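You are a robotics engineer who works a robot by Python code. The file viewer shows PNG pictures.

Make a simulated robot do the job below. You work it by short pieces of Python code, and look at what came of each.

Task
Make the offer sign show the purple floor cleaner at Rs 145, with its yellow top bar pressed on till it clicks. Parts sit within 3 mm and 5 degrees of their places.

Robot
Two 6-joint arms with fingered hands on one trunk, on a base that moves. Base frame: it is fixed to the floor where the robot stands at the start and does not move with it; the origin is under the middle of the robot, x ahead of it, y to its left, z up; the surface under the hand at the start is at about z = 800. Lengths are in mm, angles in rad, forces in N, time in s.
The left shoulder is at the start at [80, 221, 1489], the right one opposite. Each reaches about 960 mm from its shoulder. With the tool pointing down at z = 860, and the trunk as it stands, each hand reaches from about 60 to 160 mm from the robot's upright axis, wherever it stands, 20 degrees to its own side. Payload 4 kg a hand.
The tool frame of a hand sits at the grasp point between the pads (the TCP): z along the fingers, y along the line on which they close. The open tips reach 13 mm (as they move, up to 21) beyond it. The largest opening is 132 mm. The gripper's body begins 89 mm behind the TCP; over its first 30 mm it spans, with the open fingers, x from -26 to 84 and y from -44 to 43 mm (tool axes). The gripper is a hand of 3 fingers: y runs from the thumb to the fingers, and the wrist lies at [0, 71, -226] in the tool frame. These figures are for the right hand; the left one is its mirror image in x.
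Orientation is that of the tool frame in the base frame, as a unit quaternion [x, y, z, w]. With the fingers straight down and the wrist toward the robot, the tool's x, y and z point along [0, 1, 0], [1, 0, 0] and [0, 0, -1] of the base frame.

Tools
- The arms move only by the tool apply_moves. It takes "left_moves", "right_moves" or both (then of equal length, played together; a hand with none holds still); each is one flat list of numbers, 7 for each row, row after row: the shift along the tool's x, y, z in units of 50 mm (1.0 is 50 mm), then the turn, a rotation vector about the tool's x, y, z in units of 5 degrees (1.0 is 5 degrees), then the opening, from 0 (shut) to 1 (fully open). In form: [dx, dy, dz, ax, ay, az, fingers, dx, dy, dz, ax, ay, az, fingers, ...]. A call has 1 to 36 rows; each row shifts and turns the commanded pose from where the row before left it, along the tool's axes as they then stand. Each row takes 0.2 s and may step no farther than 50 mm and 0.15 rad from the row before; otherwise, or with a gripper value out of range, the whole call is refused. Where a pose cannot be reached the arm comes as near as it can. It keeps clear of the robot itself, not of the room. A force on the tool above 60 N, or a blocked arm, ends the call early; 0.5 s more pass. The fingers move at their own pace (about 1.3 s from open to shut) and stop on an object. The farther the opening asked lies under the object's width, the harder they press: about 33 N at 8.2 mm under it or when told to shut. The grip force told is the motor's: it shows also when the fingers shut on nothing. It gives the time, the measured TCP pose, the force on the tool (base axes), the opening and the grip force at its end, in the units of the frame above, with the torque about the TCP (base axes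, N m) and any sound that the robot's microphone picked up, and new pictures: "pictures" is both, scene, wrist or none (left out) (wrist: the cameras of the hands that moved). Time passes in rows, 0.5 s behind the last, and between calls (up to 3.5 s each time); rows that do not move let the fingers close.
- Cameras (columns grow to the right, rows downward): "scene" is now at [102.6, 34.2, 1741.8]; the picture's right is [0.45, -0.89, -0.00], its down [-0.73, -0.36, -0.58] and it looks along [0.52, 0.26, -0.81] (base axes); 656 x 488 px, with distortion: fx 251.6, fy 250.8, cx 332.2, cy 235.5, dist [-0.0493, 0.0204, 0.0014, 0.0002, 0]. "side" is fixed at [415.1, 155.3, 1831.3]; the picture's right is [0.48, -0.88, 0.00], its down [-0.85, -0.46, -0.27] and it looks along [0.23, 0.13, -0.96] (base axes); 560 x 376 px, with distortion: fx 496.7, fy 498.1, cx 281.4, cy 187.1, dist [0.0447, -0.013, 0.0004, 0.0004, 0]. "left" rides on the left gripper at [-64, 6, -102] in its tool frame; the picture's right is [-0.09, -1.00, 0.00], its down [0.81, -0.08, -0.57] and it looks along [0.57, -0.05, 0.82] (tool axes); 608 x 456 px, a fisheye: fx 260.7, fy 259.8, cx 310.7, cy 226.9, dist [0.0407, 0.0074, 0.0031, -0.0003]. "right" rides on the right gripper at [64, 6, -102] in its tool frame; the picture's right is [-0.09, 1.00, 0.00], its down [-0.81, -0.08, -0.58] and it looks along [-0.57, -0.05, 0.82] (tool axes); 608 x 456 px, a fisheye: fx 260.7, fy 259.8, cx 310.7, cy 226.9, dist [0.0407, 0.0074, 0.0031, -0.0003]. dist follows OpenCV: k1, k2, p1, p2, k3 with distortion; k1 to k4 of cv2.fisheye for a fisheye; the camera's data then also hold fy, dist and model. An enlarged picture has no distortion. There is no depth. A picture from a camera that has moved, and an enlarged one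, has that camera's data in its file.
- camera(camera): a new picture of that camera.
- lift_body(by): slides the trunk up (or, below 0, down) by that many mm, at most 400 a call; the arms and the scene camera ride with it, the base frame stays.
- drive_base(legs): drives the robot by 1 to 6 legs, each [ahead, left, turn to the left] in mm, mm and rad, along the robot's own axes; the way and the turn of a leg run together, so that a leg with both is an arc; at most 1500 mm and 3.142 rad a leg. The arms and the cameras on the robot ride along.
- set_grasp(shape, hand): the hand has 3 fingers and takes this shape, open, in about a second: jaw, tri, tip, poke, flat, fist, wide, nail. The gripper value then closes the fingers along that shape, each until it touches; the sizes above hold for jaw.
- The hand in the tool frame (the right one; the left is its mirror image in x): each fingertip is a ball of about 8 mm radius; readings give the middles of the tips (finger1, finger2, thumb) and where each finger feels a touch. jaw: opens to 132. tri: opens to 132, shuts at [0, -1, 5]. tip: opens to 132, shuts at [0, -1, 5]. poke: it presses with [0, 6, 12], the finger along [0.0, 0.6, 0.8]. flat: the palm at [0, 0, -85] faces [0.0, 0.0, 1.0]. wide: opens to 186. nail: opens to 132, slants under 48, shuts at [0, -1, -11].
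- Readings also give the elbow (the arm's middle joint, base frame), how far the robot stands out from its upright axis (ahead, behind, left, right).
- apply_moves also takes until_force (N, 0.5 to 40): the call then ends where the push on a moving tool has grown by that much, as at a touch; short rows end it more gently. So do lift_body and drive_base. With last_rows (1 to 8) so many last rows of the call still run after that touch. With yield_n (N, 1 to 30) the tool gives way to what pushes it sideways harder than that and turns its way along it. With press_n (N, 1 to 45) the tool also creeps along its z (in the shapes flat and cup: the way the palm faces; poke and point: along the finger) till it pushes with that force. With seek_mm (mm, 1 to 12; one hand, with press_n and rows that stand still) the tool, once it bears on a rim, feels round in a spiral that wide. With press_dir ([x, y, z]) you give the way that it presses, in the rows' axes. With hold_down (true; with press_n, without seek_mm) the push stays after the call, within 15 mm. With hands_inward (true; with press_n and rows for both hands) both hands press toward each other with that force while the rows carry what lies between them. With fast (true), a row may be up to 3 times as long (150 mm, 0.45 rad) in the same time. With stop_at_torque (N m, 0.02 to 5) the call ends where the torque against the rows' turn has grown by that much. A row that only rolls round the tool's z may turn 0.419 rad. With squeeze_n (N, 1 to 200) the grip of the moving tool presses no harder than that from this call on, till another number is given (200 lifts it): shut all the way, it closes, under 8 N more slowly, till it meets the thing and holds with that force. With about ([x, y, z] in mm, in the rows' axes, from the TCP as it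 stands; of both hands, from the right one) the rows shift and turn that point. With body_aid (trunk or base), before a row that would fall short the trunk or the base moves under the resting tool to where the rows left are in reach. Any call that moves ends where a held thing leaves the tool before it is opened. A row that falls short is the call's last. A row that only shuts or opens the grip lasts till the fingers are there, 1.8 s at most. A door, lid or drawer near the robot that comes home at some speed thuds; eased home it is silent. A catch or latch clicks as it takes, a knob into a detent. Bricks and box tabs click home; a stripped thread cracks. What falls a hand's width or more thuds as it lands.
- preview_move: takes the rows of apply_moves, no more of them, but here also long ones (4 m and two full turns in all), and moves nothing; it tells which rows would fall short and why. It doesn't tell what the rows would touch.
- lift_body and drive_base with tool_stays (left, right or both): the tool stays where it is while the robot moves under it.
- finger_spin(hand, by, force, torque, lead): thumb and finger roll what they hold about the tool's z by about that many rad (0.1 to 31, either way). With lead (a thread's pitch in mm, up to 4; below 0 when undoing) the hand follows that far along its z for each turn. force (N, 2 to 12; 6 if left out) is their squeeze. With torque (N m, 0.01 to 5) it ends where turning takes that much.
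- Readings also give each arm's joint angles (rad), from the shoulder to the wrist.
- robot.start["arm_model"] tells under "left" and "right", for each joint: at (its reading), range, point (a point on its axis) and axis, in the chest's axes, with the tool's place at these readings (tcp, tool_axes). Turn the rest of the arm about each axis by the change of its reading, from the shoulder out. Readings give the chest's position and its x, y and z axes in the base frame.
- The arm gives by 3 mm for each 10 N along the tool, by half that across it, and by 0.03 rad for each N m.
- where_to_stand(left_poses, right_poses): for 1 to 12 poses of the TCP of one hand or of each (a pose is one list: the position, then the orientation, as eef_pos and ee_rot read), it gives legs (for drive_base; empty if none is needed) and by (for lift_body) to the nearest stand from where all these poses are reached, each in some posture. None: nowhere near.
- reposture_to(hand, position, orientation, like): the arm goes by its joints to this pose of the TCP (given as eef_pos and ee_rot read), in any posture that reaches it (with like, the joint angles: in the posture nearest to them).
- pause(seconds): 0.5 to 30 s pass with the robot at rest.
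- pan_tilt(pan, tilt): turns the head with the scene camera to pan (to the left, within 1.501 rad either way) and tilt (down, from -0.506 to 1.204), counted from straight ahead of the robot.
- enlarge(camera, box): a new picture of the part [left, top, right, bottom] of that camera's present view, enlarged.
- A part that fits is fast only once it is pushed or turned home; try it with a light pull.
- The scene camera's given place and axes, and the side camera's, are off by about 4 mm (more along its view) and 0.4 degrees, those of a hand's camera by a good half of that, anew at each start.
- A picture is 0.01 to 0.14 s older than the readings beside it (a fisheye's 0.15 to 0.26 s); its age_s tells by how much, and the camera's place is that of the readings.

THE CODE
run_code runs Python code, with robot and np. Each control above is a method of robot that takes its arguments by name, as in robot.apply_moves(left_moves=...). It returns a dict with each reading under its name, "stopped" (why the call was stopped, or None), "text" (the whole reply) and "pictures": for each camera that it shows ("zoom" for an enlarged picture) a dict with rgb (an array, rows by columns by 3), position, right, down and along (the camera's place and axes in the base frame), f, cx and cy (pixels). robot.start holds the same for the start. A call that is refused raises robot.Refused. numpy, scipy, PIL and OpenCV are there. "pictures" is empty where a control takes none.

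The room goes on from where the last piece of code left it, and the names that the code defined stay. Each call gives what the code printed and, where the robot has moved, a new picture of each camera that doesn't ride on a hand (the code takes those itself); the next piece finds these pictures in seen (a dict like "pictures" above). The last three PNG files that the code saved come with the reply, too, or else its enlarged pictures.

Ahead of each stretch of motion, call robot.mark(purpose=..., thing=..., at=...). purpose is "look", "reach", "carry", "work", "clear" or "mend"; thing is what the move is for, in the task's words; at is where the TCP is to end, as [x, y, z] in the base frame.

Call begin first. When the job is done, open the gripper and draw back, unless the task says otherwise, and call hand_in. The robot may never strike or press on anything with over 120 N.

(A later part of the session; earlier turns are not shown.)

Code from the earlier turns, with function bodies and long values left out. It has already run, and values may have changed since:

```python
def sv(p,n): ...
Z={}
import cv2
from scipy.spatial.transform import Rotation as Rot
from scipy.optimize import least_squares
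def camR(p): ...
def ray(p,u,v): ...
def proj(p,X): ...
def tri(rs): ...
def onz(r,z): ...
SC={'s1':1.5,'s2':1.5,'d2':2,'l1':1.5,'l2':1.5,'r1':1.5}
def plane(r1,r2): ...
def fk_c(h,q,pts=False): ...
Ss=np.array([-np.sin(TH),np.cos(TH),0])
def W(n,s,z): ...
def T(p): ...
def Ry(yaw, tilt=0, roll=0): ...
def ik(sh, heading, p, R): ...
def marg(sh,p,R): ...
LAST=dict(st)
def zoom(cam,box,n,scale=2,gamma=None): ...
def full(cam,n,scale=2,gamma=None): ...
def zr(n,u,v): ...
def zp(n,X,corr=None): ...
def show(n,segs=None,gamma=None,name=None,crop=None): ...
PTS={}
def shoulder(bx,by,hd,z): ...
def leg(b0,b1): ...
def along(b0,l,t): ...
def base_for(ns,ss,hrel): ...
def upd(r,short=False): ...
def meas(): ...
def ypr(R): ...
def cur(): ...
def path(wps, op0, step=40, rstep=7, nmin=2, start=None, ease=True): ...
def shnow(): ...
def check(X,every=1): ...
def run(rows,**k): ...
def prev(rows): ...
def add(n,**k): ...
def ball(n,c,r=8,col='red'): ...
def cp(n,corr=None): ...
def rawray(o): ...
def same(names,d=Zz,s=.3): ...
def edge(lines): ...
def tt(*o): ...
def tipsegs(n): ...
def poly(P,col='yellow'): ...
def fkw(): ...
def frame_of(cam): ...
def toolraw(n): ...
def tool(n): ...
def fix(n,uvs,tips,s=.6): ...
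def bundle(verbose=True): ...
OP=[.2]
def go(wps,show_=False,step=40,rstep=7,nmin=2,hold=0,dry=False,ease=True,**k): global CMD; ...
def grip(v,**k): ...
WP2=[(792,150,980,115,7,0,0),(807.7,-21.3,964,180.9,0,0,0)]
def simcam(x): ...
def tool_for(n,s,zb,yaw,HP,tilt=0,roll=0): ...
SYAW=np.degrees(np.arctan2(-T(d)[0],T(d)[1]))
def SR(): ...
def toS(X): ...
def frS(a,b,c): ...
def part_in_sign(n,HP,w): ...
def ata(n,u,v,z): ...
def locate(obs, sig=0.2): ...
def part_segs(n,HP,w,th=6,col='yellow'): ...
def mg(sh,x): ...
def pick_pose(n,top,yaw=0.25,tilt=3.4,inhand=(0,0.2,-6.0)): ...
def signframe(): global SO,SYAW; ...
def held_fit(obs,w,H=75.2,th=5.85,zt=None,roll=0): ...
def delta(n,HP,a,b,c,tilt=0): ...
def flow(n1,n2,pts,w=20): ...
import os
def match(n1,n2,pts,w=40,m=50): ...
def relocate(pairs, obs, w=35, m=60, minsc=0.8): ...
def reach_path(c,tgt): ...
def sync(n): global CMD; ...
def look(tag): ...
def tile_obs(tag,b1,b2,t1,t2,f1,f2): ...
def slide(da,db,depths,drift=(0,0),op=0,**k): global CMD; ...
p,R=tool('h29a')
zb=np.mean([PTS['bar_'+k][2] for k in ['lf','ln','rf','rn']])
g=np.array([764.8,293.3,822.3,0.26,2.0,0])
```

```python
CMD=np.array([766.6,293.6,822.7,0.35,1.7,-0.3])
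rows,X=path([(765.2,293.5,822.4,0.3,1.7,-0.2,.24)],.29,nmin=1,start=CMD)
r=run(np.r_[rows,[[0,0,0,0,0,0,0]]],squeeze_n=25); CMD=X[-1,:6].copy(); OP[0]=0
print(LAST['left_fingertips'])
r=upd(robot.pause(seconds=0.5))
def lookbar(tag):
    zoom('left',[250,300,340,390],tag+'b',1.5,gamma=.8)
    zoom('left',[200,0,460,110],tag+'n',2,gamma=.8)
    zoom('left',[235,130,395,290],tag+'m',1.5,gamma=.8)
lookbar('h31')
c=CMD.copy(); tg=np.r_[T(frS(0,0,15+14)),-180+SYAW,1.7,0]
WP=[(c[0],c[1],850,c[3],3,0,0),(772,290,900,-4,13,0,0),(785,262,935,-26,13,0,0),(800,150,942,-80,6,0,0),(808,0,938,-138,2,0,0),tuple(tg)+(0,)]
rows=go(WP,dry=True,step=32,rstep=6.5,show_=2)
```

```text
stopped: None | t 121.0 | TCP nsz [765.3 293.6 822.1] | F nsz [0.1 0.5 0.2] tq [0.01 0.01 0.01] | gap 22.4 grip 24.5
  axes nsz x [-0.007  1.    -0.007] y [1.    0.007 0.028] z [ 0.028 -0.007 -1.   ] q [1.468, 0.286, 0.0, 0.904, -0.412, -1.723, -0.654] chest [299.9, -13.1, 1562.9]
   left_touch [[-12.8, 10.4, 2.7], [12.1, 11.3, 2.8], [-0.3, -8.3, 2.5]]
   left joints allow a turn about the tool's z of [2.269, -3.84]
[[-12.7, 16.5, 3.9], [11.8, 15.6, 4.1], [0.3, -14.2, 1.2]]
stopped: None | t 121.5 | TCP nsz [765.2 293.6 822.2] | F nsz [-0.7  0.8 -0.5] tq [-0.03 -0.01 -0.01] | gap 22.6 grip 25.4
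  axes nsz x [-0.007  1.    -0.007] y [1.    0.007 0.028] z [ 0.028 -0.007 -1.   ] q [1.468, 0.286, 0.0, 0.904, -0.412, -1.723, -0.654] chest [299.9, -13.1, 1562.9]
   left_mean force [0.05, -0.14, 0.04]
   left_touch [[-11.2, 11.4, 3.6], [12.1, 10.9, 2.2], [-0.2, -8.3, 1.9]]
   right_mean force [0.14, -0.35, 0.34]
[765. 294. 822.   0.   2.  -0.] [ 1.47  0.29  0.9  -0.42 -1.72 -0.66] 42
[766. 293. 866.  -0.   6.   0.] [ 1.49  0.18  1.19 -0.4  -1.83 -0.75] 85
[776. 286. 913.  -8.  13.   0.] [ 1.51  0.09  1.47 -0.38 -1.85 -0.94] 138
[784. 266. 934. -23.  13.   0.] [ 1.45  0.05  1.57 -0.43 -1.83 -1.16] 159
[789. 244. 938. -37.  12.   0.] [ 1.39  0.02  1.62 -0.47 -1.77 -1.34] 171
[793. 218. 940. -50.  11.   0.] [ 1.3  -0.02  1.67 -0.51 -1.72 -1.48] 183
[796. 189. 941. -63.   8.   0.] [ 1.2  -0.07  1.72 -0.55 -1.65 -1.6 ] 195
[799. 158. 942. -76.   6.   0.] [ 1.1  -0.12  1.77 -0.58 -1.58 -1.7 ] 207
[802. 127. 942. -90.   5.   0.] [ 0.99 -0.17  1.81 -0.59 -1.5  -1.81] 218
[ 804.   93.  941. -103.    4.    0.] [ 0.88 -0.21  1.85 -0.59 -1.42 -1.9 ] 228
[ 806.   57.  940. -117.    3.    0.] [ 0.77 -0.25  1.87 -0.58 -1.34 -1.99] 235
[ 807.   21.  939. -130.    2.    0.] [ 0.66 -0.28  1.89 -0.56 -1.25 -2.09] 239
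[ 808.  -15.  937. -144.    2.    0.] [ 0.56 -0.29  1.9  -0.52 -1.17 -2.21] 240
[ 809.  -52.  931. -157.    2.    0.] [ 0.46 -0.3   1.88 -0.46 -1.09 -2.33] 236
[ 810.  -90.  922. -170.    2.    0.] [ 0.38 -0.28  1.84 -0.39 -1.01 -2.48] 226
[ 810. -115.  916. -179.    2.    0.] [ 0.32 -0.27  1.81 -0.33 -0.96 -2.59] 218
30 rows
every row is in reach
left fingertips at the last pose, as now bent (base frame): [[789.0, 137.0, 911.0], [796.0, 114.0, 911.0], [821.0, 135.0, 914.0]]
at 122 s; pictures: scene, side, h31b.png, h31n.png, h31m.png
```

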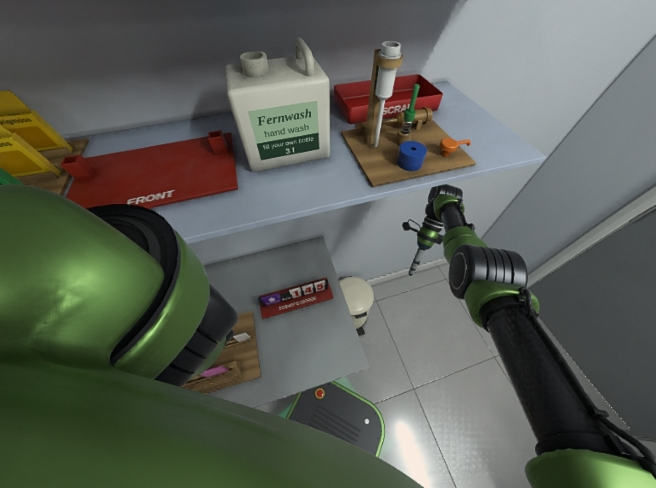

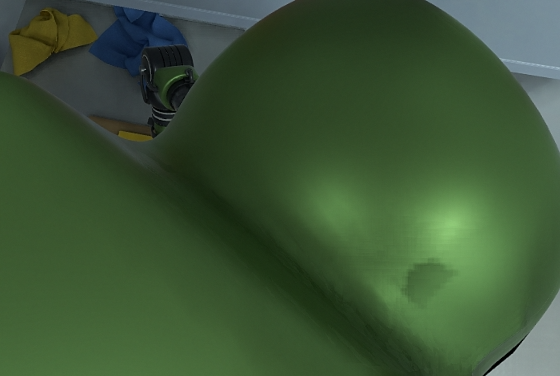

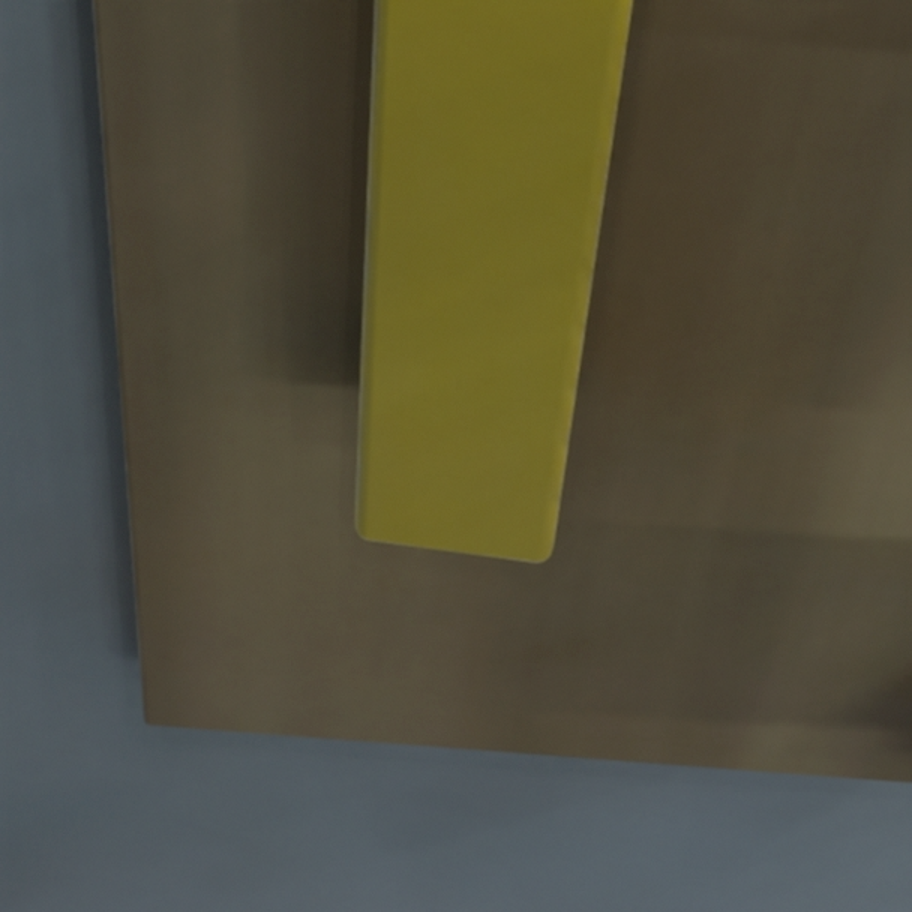

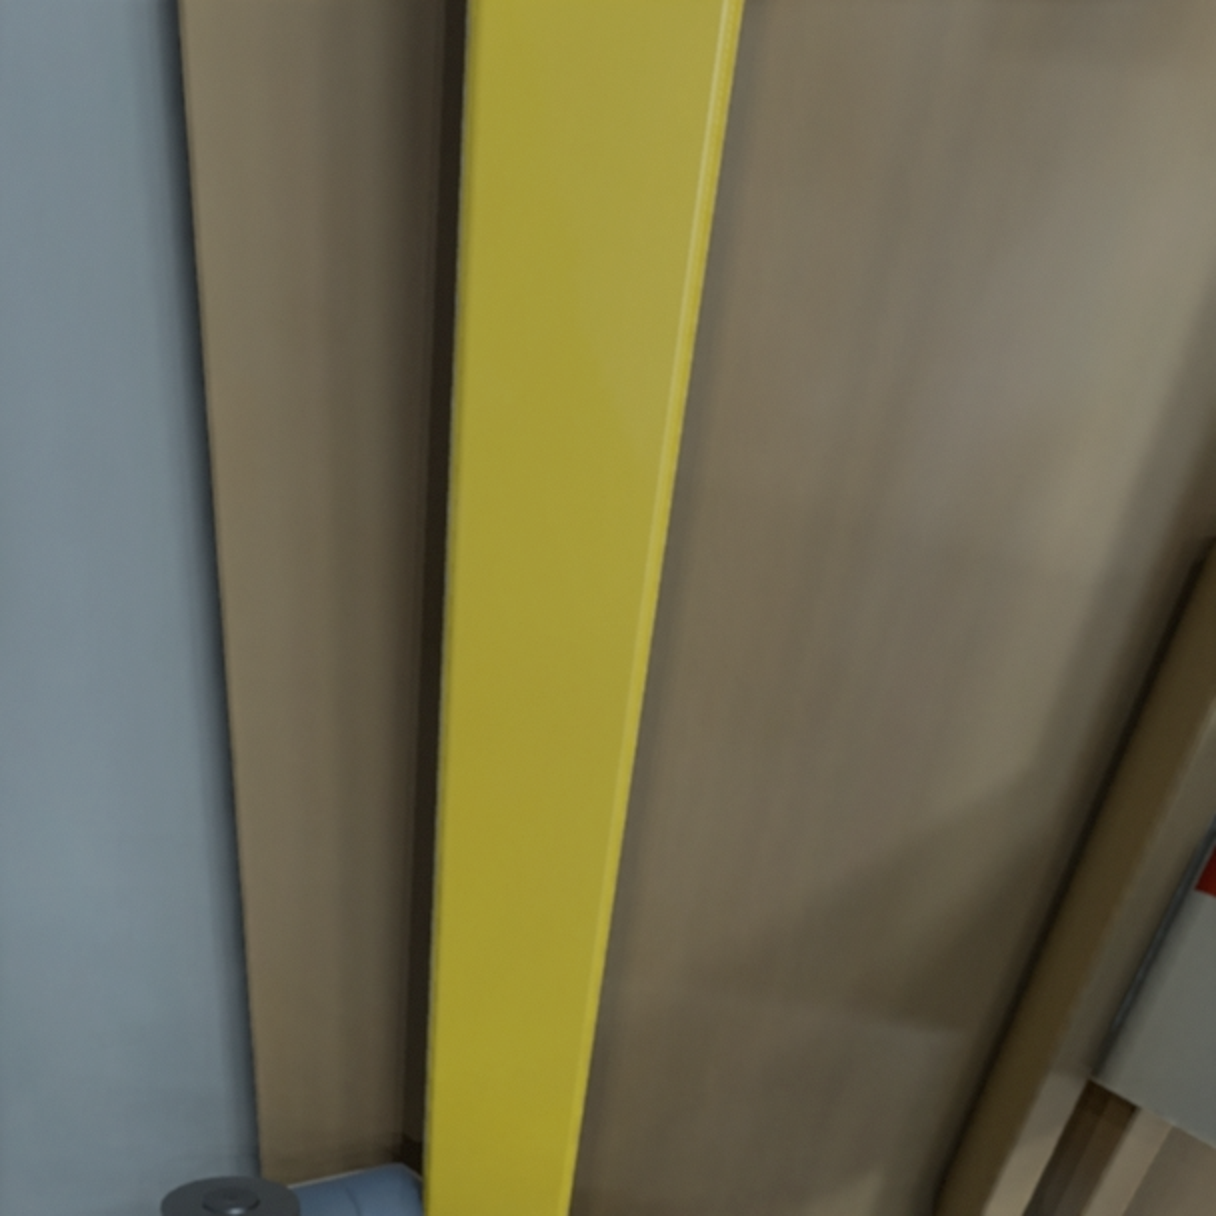

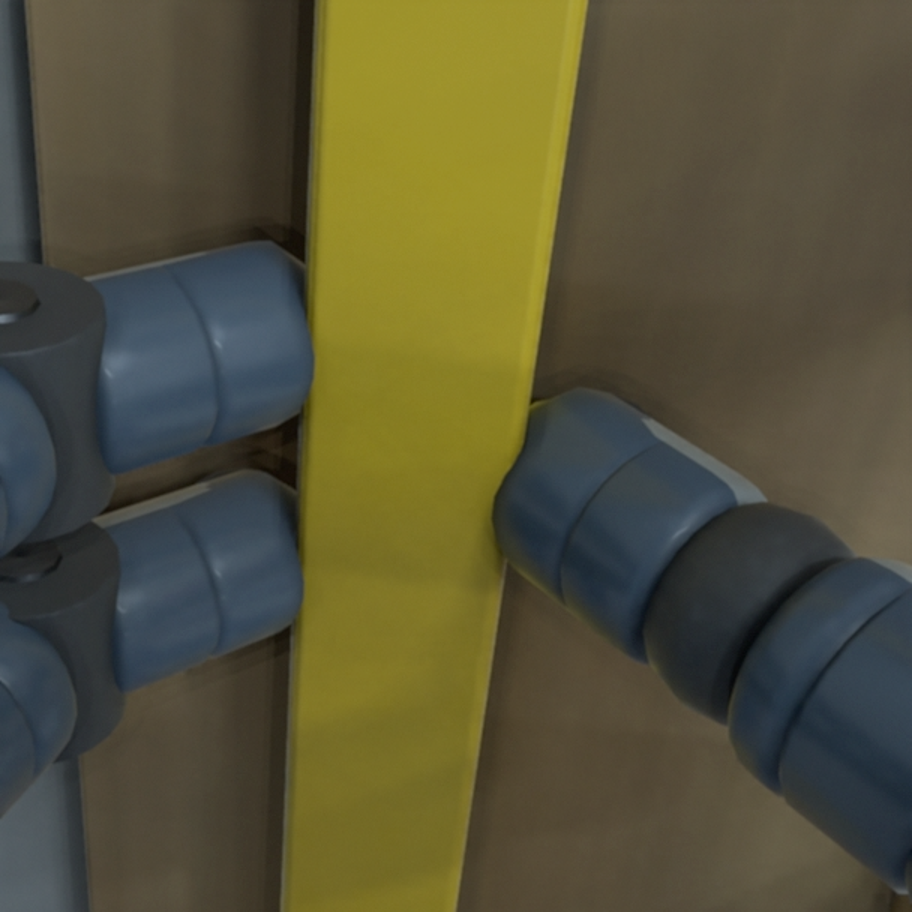

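```python
robot.mark(purpose='carry',thing='yellow top bar',at=frS(0,0,2).tolist())
r=go(WP[:1],step=10,hold=2)
lookbar('h32'); os.remove('h32n.png')
print(match('h31b','h32b',[(365,535),(545,555)],w=20,m=60),match('h31m','h32m',[(510,480),(305,350)],w=30,m=30),LAST['left_fingertips'])
```

```text
stopped: None | t 122.7 | TCP nsz [765.1 293.4 849.9] | F nsz [-0.   0.2  0.1] tq [-0.02 -0.02  0.  ] | gap 22.6 grip 24.9
  axes nsz x [-0.009  1.     0.003] y [0.998 0.009 0.055] z [ 0.055  0.003 -0.998] q [1.473, 0.222, 0.0, 1.087, -0.412, -1.801, -0.702] chest [299.7, -13.3, 1562.9]
   left_mean force [-0.22, -0.11, 0.09]
   left_touch [[-11.1, 10.9, 2.7], [11.9, 11.3, 2.8], [-0.1, -8.6, 1.5]]
   right_mean force [0.3, 0.32, -0.2]
   left joints allow a turn about the tool's z of [2.094, -3.84]
  cmd [765.2 293.5 850.    0.3   3.   -0. ] read [765.1 293.4 849.9   0.5   3.1   0.2]
[(4, -2, 0.93), (4, -2, 0.95)] [(-1, 1, 0.99), (0, 1, 0.99)] [[-12.7, 16.5, 3.9], [11.8, 15.6, 4.1], [0.3, -14.2, 1.2]]
at 123 s; pictures: scene, side, h32b.png, h32m.png
```

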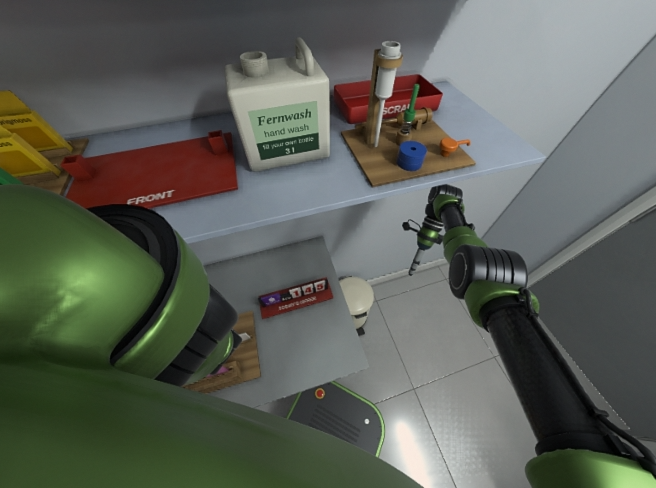

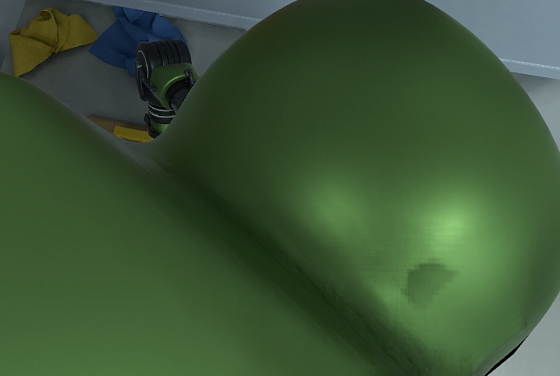

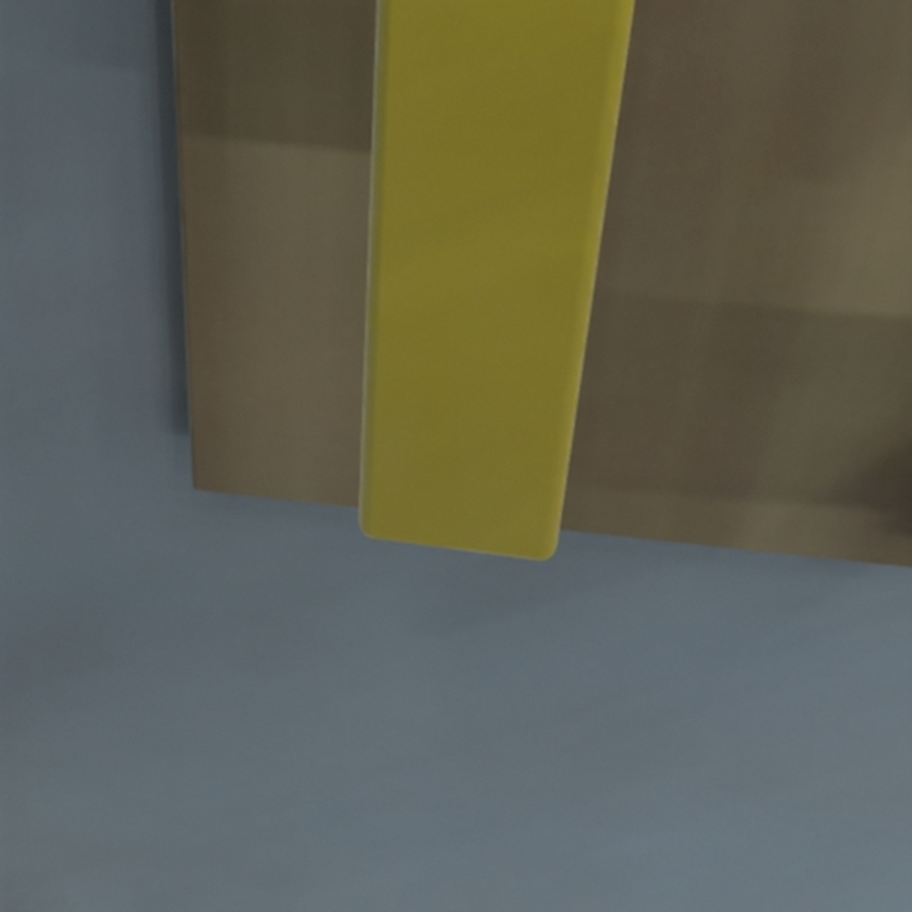

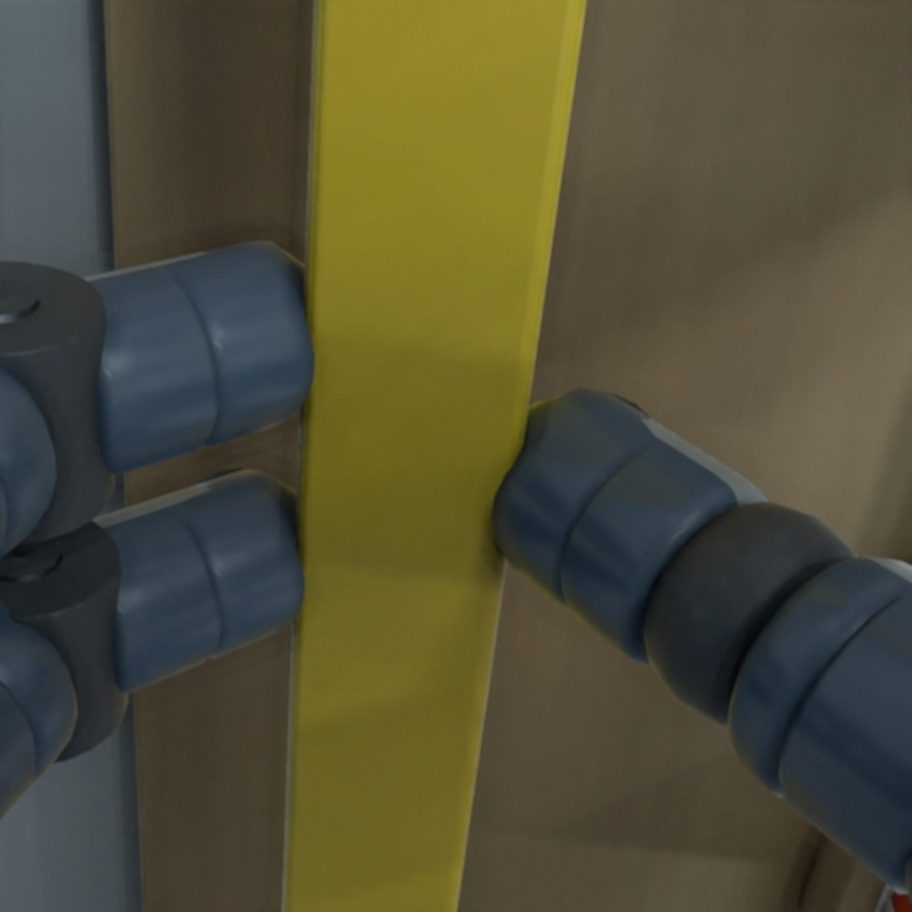

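```python
def yel(n):
    a=Z[n]['rgb'].astype(np.float32); y=((a[...,0]+a[...,1])/2-a[...,2])/(a.sum(2)/3+8); return cv2.GaussianBlur(y,(0,0),.8)
def bar_edges(n,rows,far=False):
    y=yel(n); s=SC[n]; out=[]
    def cross(prof,i0,sg):
        lo=np.median(prof[i0+sg*5:i0+sg*10:sg]); hi=np.median(prof[i0-sg*5:i0-sg*10:-sg]); t=(lo+hi)/2
        i=i0-sg*4
        while prof[i+sg]>t: i+=sg
        return i+sg*(prof[i]-t)/(prof[i]-prof[i+sg])
    ylw=y>0.72*np.percentile(y,97)
    for v in rows:
        v=int(v/s); xs=np.where(ylw[v])[0]
        out.append((n,(cross(y[v],xs[0],-1)+.5)*s-.5,(v+.5)*s-.5,'L')); out.append((n,(cross(y[v],xs[-1],1)+.5)*s-.5,(v+.5)*s-.5,'R'))
    if far:
        for u in np.linspace(xs[0]+14,xs[-1]-22,5).astype(int):
            ys=np.where(ylw[:,u])[0]; out.append((n,(u+.5)*s-.5,(cross(y[:,u],ys[-1],1)+.5)*s-.5,'E'))
    return out
BW,BL,BH=19.5,287.2,16.4
def bar_local(e,x):
    n,u,v,k=e; p,Rt=tool(n); o,d=zr(n,u,v); R=Rot.from_rotvec(np.radians(x[3:6])).as_matrix()
    o=R.T@(Rt.T@(o-p)-x[:3]); d=R.T@Rt.T@d; return o+d*(.5-o[2])/d[2]
def bar_fit(E,W_=None,L_=None,prior=None):
    W_=W_ or BW; L_=L_ or BL
    def res(x):
        r=[]
        for e in E:
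            X=bar_local(e,x); r.append((X[1]-W_/2)/.05 if e[3]=='L' else (X[1]+W_/2)/.05 if e[3]=='R' else (X[0]-L_/2)/.15)
        if prior is not None: r+=list((x-prior[0])/prior[1])
        return np.array(r)
    s=least_squares(res,[0,0,-2,2,0,0],loss='soft_l1'); print('bar in hand',s.x.round(2),'rms',np.sqrt(np.mean(s.fun**2)).round(2)); return s.x
E29=bar_edges('h29a',range(20,900,110))+bar_edges('h29b',range(20,520,70),True)
for e in E29: print(e[3],T(onz(zr(*e[:3]),zb-.5)).round(2)[:2],end=' ')
print()
```

```text
L [774.78 199.86] R [755.53 198.22] L [774.72 206.21] R [755.48 204.56] L [774.71 213.18] R [755.46 211.53] L [774.67 220.65] R [755.45 218.99] L [774.64 228.78] R [755.43 227.12] L [774.58 237.8 ] R [755.4  236.13] L [774.52 247.57] R [755.33 245.89] L [774.47 258.34] R [755.24 256.66] L [773.82 362.55] R [754.89 360.82] L [773.78 370.77] R [754.9  369.04] L [773.74 379.23] R [754.93 377.5 ] L [773.64 388.33] R [754.9 386.6] L [773.64 397.93] R [754.92 396.2 ] L [773.51 407.84] R [754.93 406.12] L [773.52 418.57] R [754.79 416.82] L [773.5  429.93] R [754.74 428.17] E [771.02 437.11] E [767.73 437.07] E [764.3  436.99] E [761.   436.93] E [757.56 436.85]
at 123 s; pictures: none, as the robot has not moved
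```

```python
def bar_edges(n,rows,far=False):
    y=yel(n); s=SC[n]; out=[]; A=cv2.GaussianBlur(Z[n]['rgb'].astype(np.float32),(0,0),.6)
    def cross(P,i0,sg):
        bg=np.median(P[i0+sg*7:i0+sg*11:sg],0); d=np.linalg.norm(P-bg,axis=1); hi=np.median(d[i0-sg*4:i0-sg*8:-sg]); t=hi*.4
        i=i0+sg*6
        while d[i-sg]<t: i-=sg
        return i-sg*(t-d[i])/(d[i-sg]-d[i])
    ylw=y>0.72*np.percentile(y,97)
    for v in rows:
        v=int(v/s); xs=np.where(ylw[v])[0]
        out.append((n,(cross(A[v],xs[0],-1)+.5)*s-.5,(v+.5)*s-.5,'L')); out.append((n,(cross(A[v],xs[-1],1)+.5)*s-.5,(v+.5)*s-.5,'R'))
    if far:
        for u in np.linspace(xs[0]+14,xs[-1]-22,5).astype(int):
            ys=np.where(ylw[:,u])[0]; out.append((n,(u+.5)*s-.5,(cross(A[:,u],ys[-1],1)+.5)*s-.5,'E'))
    return out
E29=bar_edges('h29a',range(20,900,170))+bar_edges('h29b',range(20,520,120),True)
P29=np.array([T(onz(zr(*e[:3]),zb-.5)) for e in E29]); print((P29[0:-5:2,0]-P29[1:-5:2,0]).round(2),P29[-5:,1].round(2))
E31=bar_edges('h31n',range(20,1100,150))+bar_edges('h31b',range(20,520,120),True)
locate([('h31b',145,724,'tray_bl')])
p,R=tool('h31b'); print('level dir in tool',R.T@Ss)
for sl in (5,.1):
    x=bar_fit(E31,19.4,prior=(np.array([0,0,-2,3,0.35,0]),np.array([20,20,20,20,sl,20])))
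    Rb=Rot.from_rotvec(np.radians(x[3:])).as_matrix(); print(' world centre',T(p+R@x[:3]),'far end',T(p+R@(x[:3]+Rb@[BL/2,0,0])),'ypr',ypr(R@Rb))
```

```text
[19.34 19.38 19.42 19.4  19.38 19.4  19.45 19.49 19.43 19.45 19.41] [437.45 437.43 437.46 437.39 437.43]
locate shift [-1.34  1.14 -0.19] [-0.06  0.08 -0.  ] res [0.04]
tool [764.3  293.02 822.5 ] [ 0.49  1.63 -0.34] cmd [765.2 293.5 850.    0.3   3.   -0. ]
level dir in tool [ 1.     0.009 -0.006]
bar in hand [ 0.28  1.45 -1.68  4.94  0.36  0.12] rms 0.34
 world centre [765.702 293.322 824.222] far end [764.802 436.919 824.255] ypr [ 0.36  -3.318  0.014]
bar in hand [ 0.29  1.45 -1.68  4.94  0.35  0.12] rms 0.34
 world centre [765.702 293.335 824.221] far end [764.802 436.932 824.249] ypr [ 0.359 -3.317  0.011]
at 123 s; pictures: none, as the robot has not moved
```

```python
BW,BL=19.4,288.0
xb=bar_fit(bar_edges('h32n',range(20,1100,150))+bar_edges('h32b',range(20,520,120),True),prior=(np.array([0,0,-2,3,0.35,0]),np.array([20,20,20,20,.3,20])))
def HB(x): return (x[:3],Rot.from_rotvec(np.radians(x[3:])).as_matrix(),BH)
CMD=np.array([765.1,293.3,850,0.45,3.05,0.1])
tg=tool_for(*T(frS(0,0,11)),-180+SYAW,HB(xb)); print(tg)
WP2=WP[1:-2]+[(808,0,936,-138,5,0,0),tuple(tg)+(0,)]
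r=go(WP2,step=32,rstep=6.5,hold=3)
full('left','h33',1.5,gamma=.7)
zoom('scene',[250,262,350,332],'s10',2,gamma=0.7)
```

```text
numpy/_core/fromnumeric.py:3860: RuntimeWarning: Mean of empty slice.
  return _methods._mean(a, axis=axis, dtype=dtype,
numpy/_core/_methods.py:136: RuntimeWarning: invalid value encountered in divide
  ret = um.true_divide(
Traceback (most recent call last):
  File "code85", line 3, in <module>
    xb=bar_fit(bar_edges('h32n',range(20,1100,150))+bar_edges('h32b',range(20,520,120),True),prior=(np.array([0,0,-2,3,0.35,0]),np.array([20,20,20,20,.3,20])))
               ~~~~~~~~~^^^^^^^^^^^^^^^^^^^^^^^^^^^
  File "code84", line 12, in bar_edges
    out.append((n,(cross(A[v],xs[0],-1)+.5)*s-.5,(v+.5)*s-.5,'L')); out.append((n,(cross(A[v],xs[-1],1)+.5)*s-.5,(v+.5)*s-.5,'R'))
                                                                                   ~~~~~^^^^^^^^^^^^^^^
  File "code84", line 7, in cross
    while d[i-sg]<t: i-=sg
          ~^^^^^^
IndexError: index 612 is out of bounds for axis 0 with size 608
at 123 s; pictures: none, as the robot has not moved
```

```python
def bar_edges(n,rows,far=False):
    y=yel(n); s=SC[n]; out=[]; A=cv2.GaussianBlur(Z[n]['rgb'].astype(np.float32),(0,0),.6)
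    def cross(P,i0,sg):
        bg=np.median(P[i0+sg*7:i0+sg*11:sg],0); d=np.linalg.norm(P-bg,axis=1); hi=np.median(d[i0-sg*4:i0-sg*8:-sg]); t=hi*.4
        i=i0+sg*6
        while d[i-sg]<t: i-=sg
        return i-sg*(t-d[i])/(d[i-sg]-d[i])
    m=((y>0.72*np.percentile(y,97))&(A[...,1]>0.78*A[...,0])).astype(np.uint8); m=cv2.morphologyEx(m,cv2.MORPH_OPEN,np.ones((7,7),np.uint8))
    k,lab,stt,_=cv2.connectedComponentsWithStats(m); ylw=lab==1+np.argmax(stt[1:,4])
    for v in rows:
        v=int(v/s); xs=np.where(ylw[v])[0]
        try: out+=[(n,(cross(A[v],xs[0],-1)+.5)*s-.5,(v+.5)*s-.5,'L'),(n,(cross(A[v],xs[-1],1)+.5)*s-.5,(v+.5)*s-.5,'R')]
        except IndexError: pass
    if far:
        for u in np.linspace(xs[0]+14,xs[-1]-22,5).astype(int):
            ys=np.where(ylw[:,u])[0]; out.append((n,(u+.5)*s-.5,(cross(A[:,u],ys[-1],1)+.5)*s-.5,'E'))
    return out
PB=(np.array([0,0,-2,3,0.35,0]),np.array([20,20,20,20,.3,20]))
xb=bar_fit(bar_edges('h32n',range(20,1100,150))+bar_edges('h32b',range(20,520,120),True),prior=PB)
def HB(x): return (x[:3],Rot.from_rotvec(np.radians(x[3:])).as_matrix(),BH)
assert np.abs(xb-[0,1.45,-1.7,4.9,.35,.1]).max()<1.5
CMD=np.array([765.1,293.3,850,0.45,3.05,0.1])
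tg=tool_for(*T(frS(0,0,11)),-180+SYAW,HB(xb)); print(tg)
WP2=WP[1:-2]+[(808,0,936,-138,5,0,0),tuple(tg)+(0,)]
r=go(WP2,step=32,rstep=6.5,hold=3)
full('left','h33',1.5,gamma=.7)
zoom('scene',[250,262,350,332],'s10',2,gamma=0.7)
```

```text
bar in hand [-1.15  1.45 -1.88  5.51  0.36 -0.01] rms 103.3
[ 811.242 -116.032  912.505 -179.192    5.507   -0.362]
stopped: None | t 129.3 | TCP nsz [ 811.3 -115.   912.9] | F nsz [-0.6  0.3 -0.8] tq [0.   0.   0.01] | gap 20.8 grip 24.8
  axes nsz x [ 0.013 -1.    -0.005] y [-0.996 -0.013  0.092] z [-0.092  0.003 -0.996] q [0.337, -0.223, 0.0, 1.778, -0.291, -1.012, -2.623] chest [300.3, -14.1, 1561.5]
   left_mean force [0.21, 0.19, -0.64]
   left_touch [[-12.5, 10.0, 3.1], [11.5, 10.3, 2.9], [0.1, -9.2, 3.0]]
   right_mean force [0.12, -0.09, -0.05]
   left joints allow a turn about the tool's z of [0.175, -1.745]
  cmd [ 811.2 -116.   912.5 -179.2    5.5   -0.4] read [ 811.3 -115.   912.9 -179.2    5.3   -0.3]
at 129 s; pictures: scene, side, h33.png, s10.png
```

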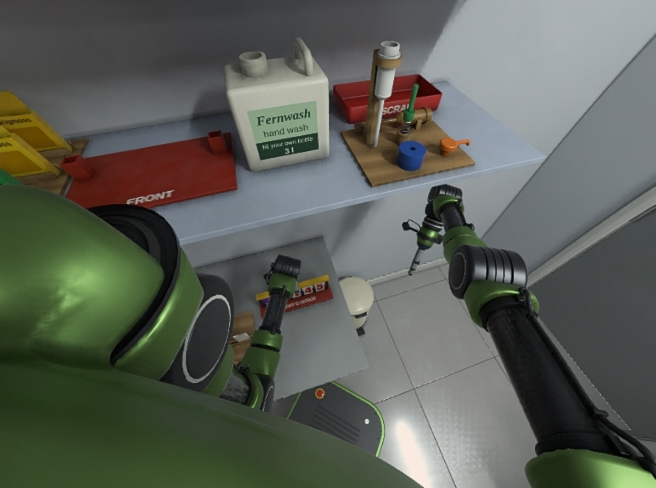

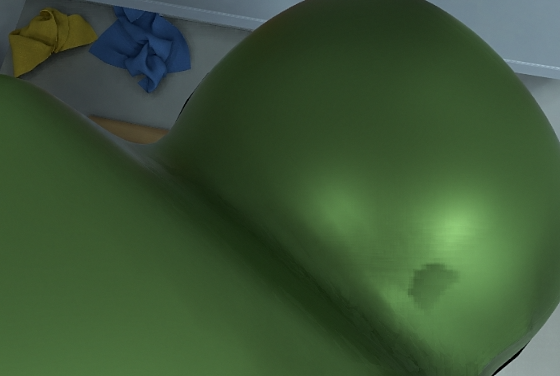

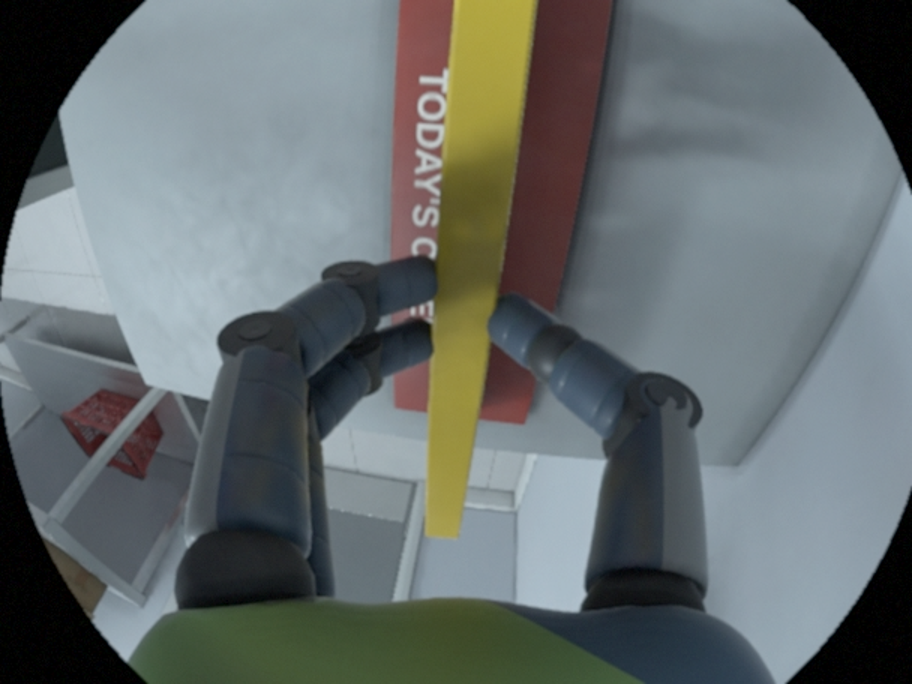

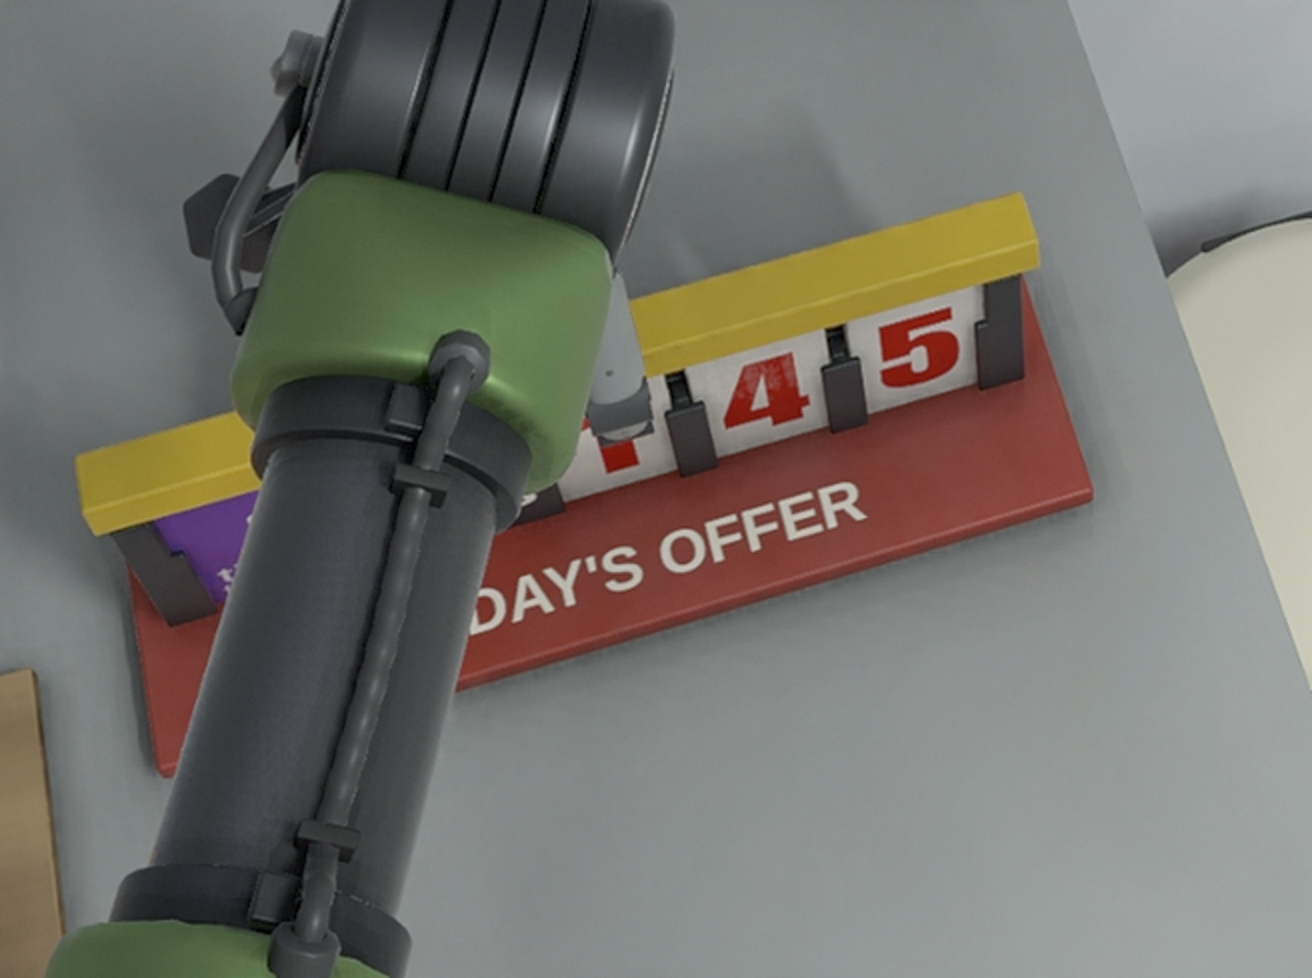

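```python
def lookbar(tag):
    zoom('left',[250,300,340,390],tag+'b',1.5,gamma=.8)
    zoom('left',[250,230,370,320],tag+'f',2,gamma=.7)
    zoom('left',[245,0,425,170],tag+'n',2,gamma=.7)
lookbar('h34')
```

```text
at 129 s; pictures: h34b.png, h34f.png, h34n.png
```

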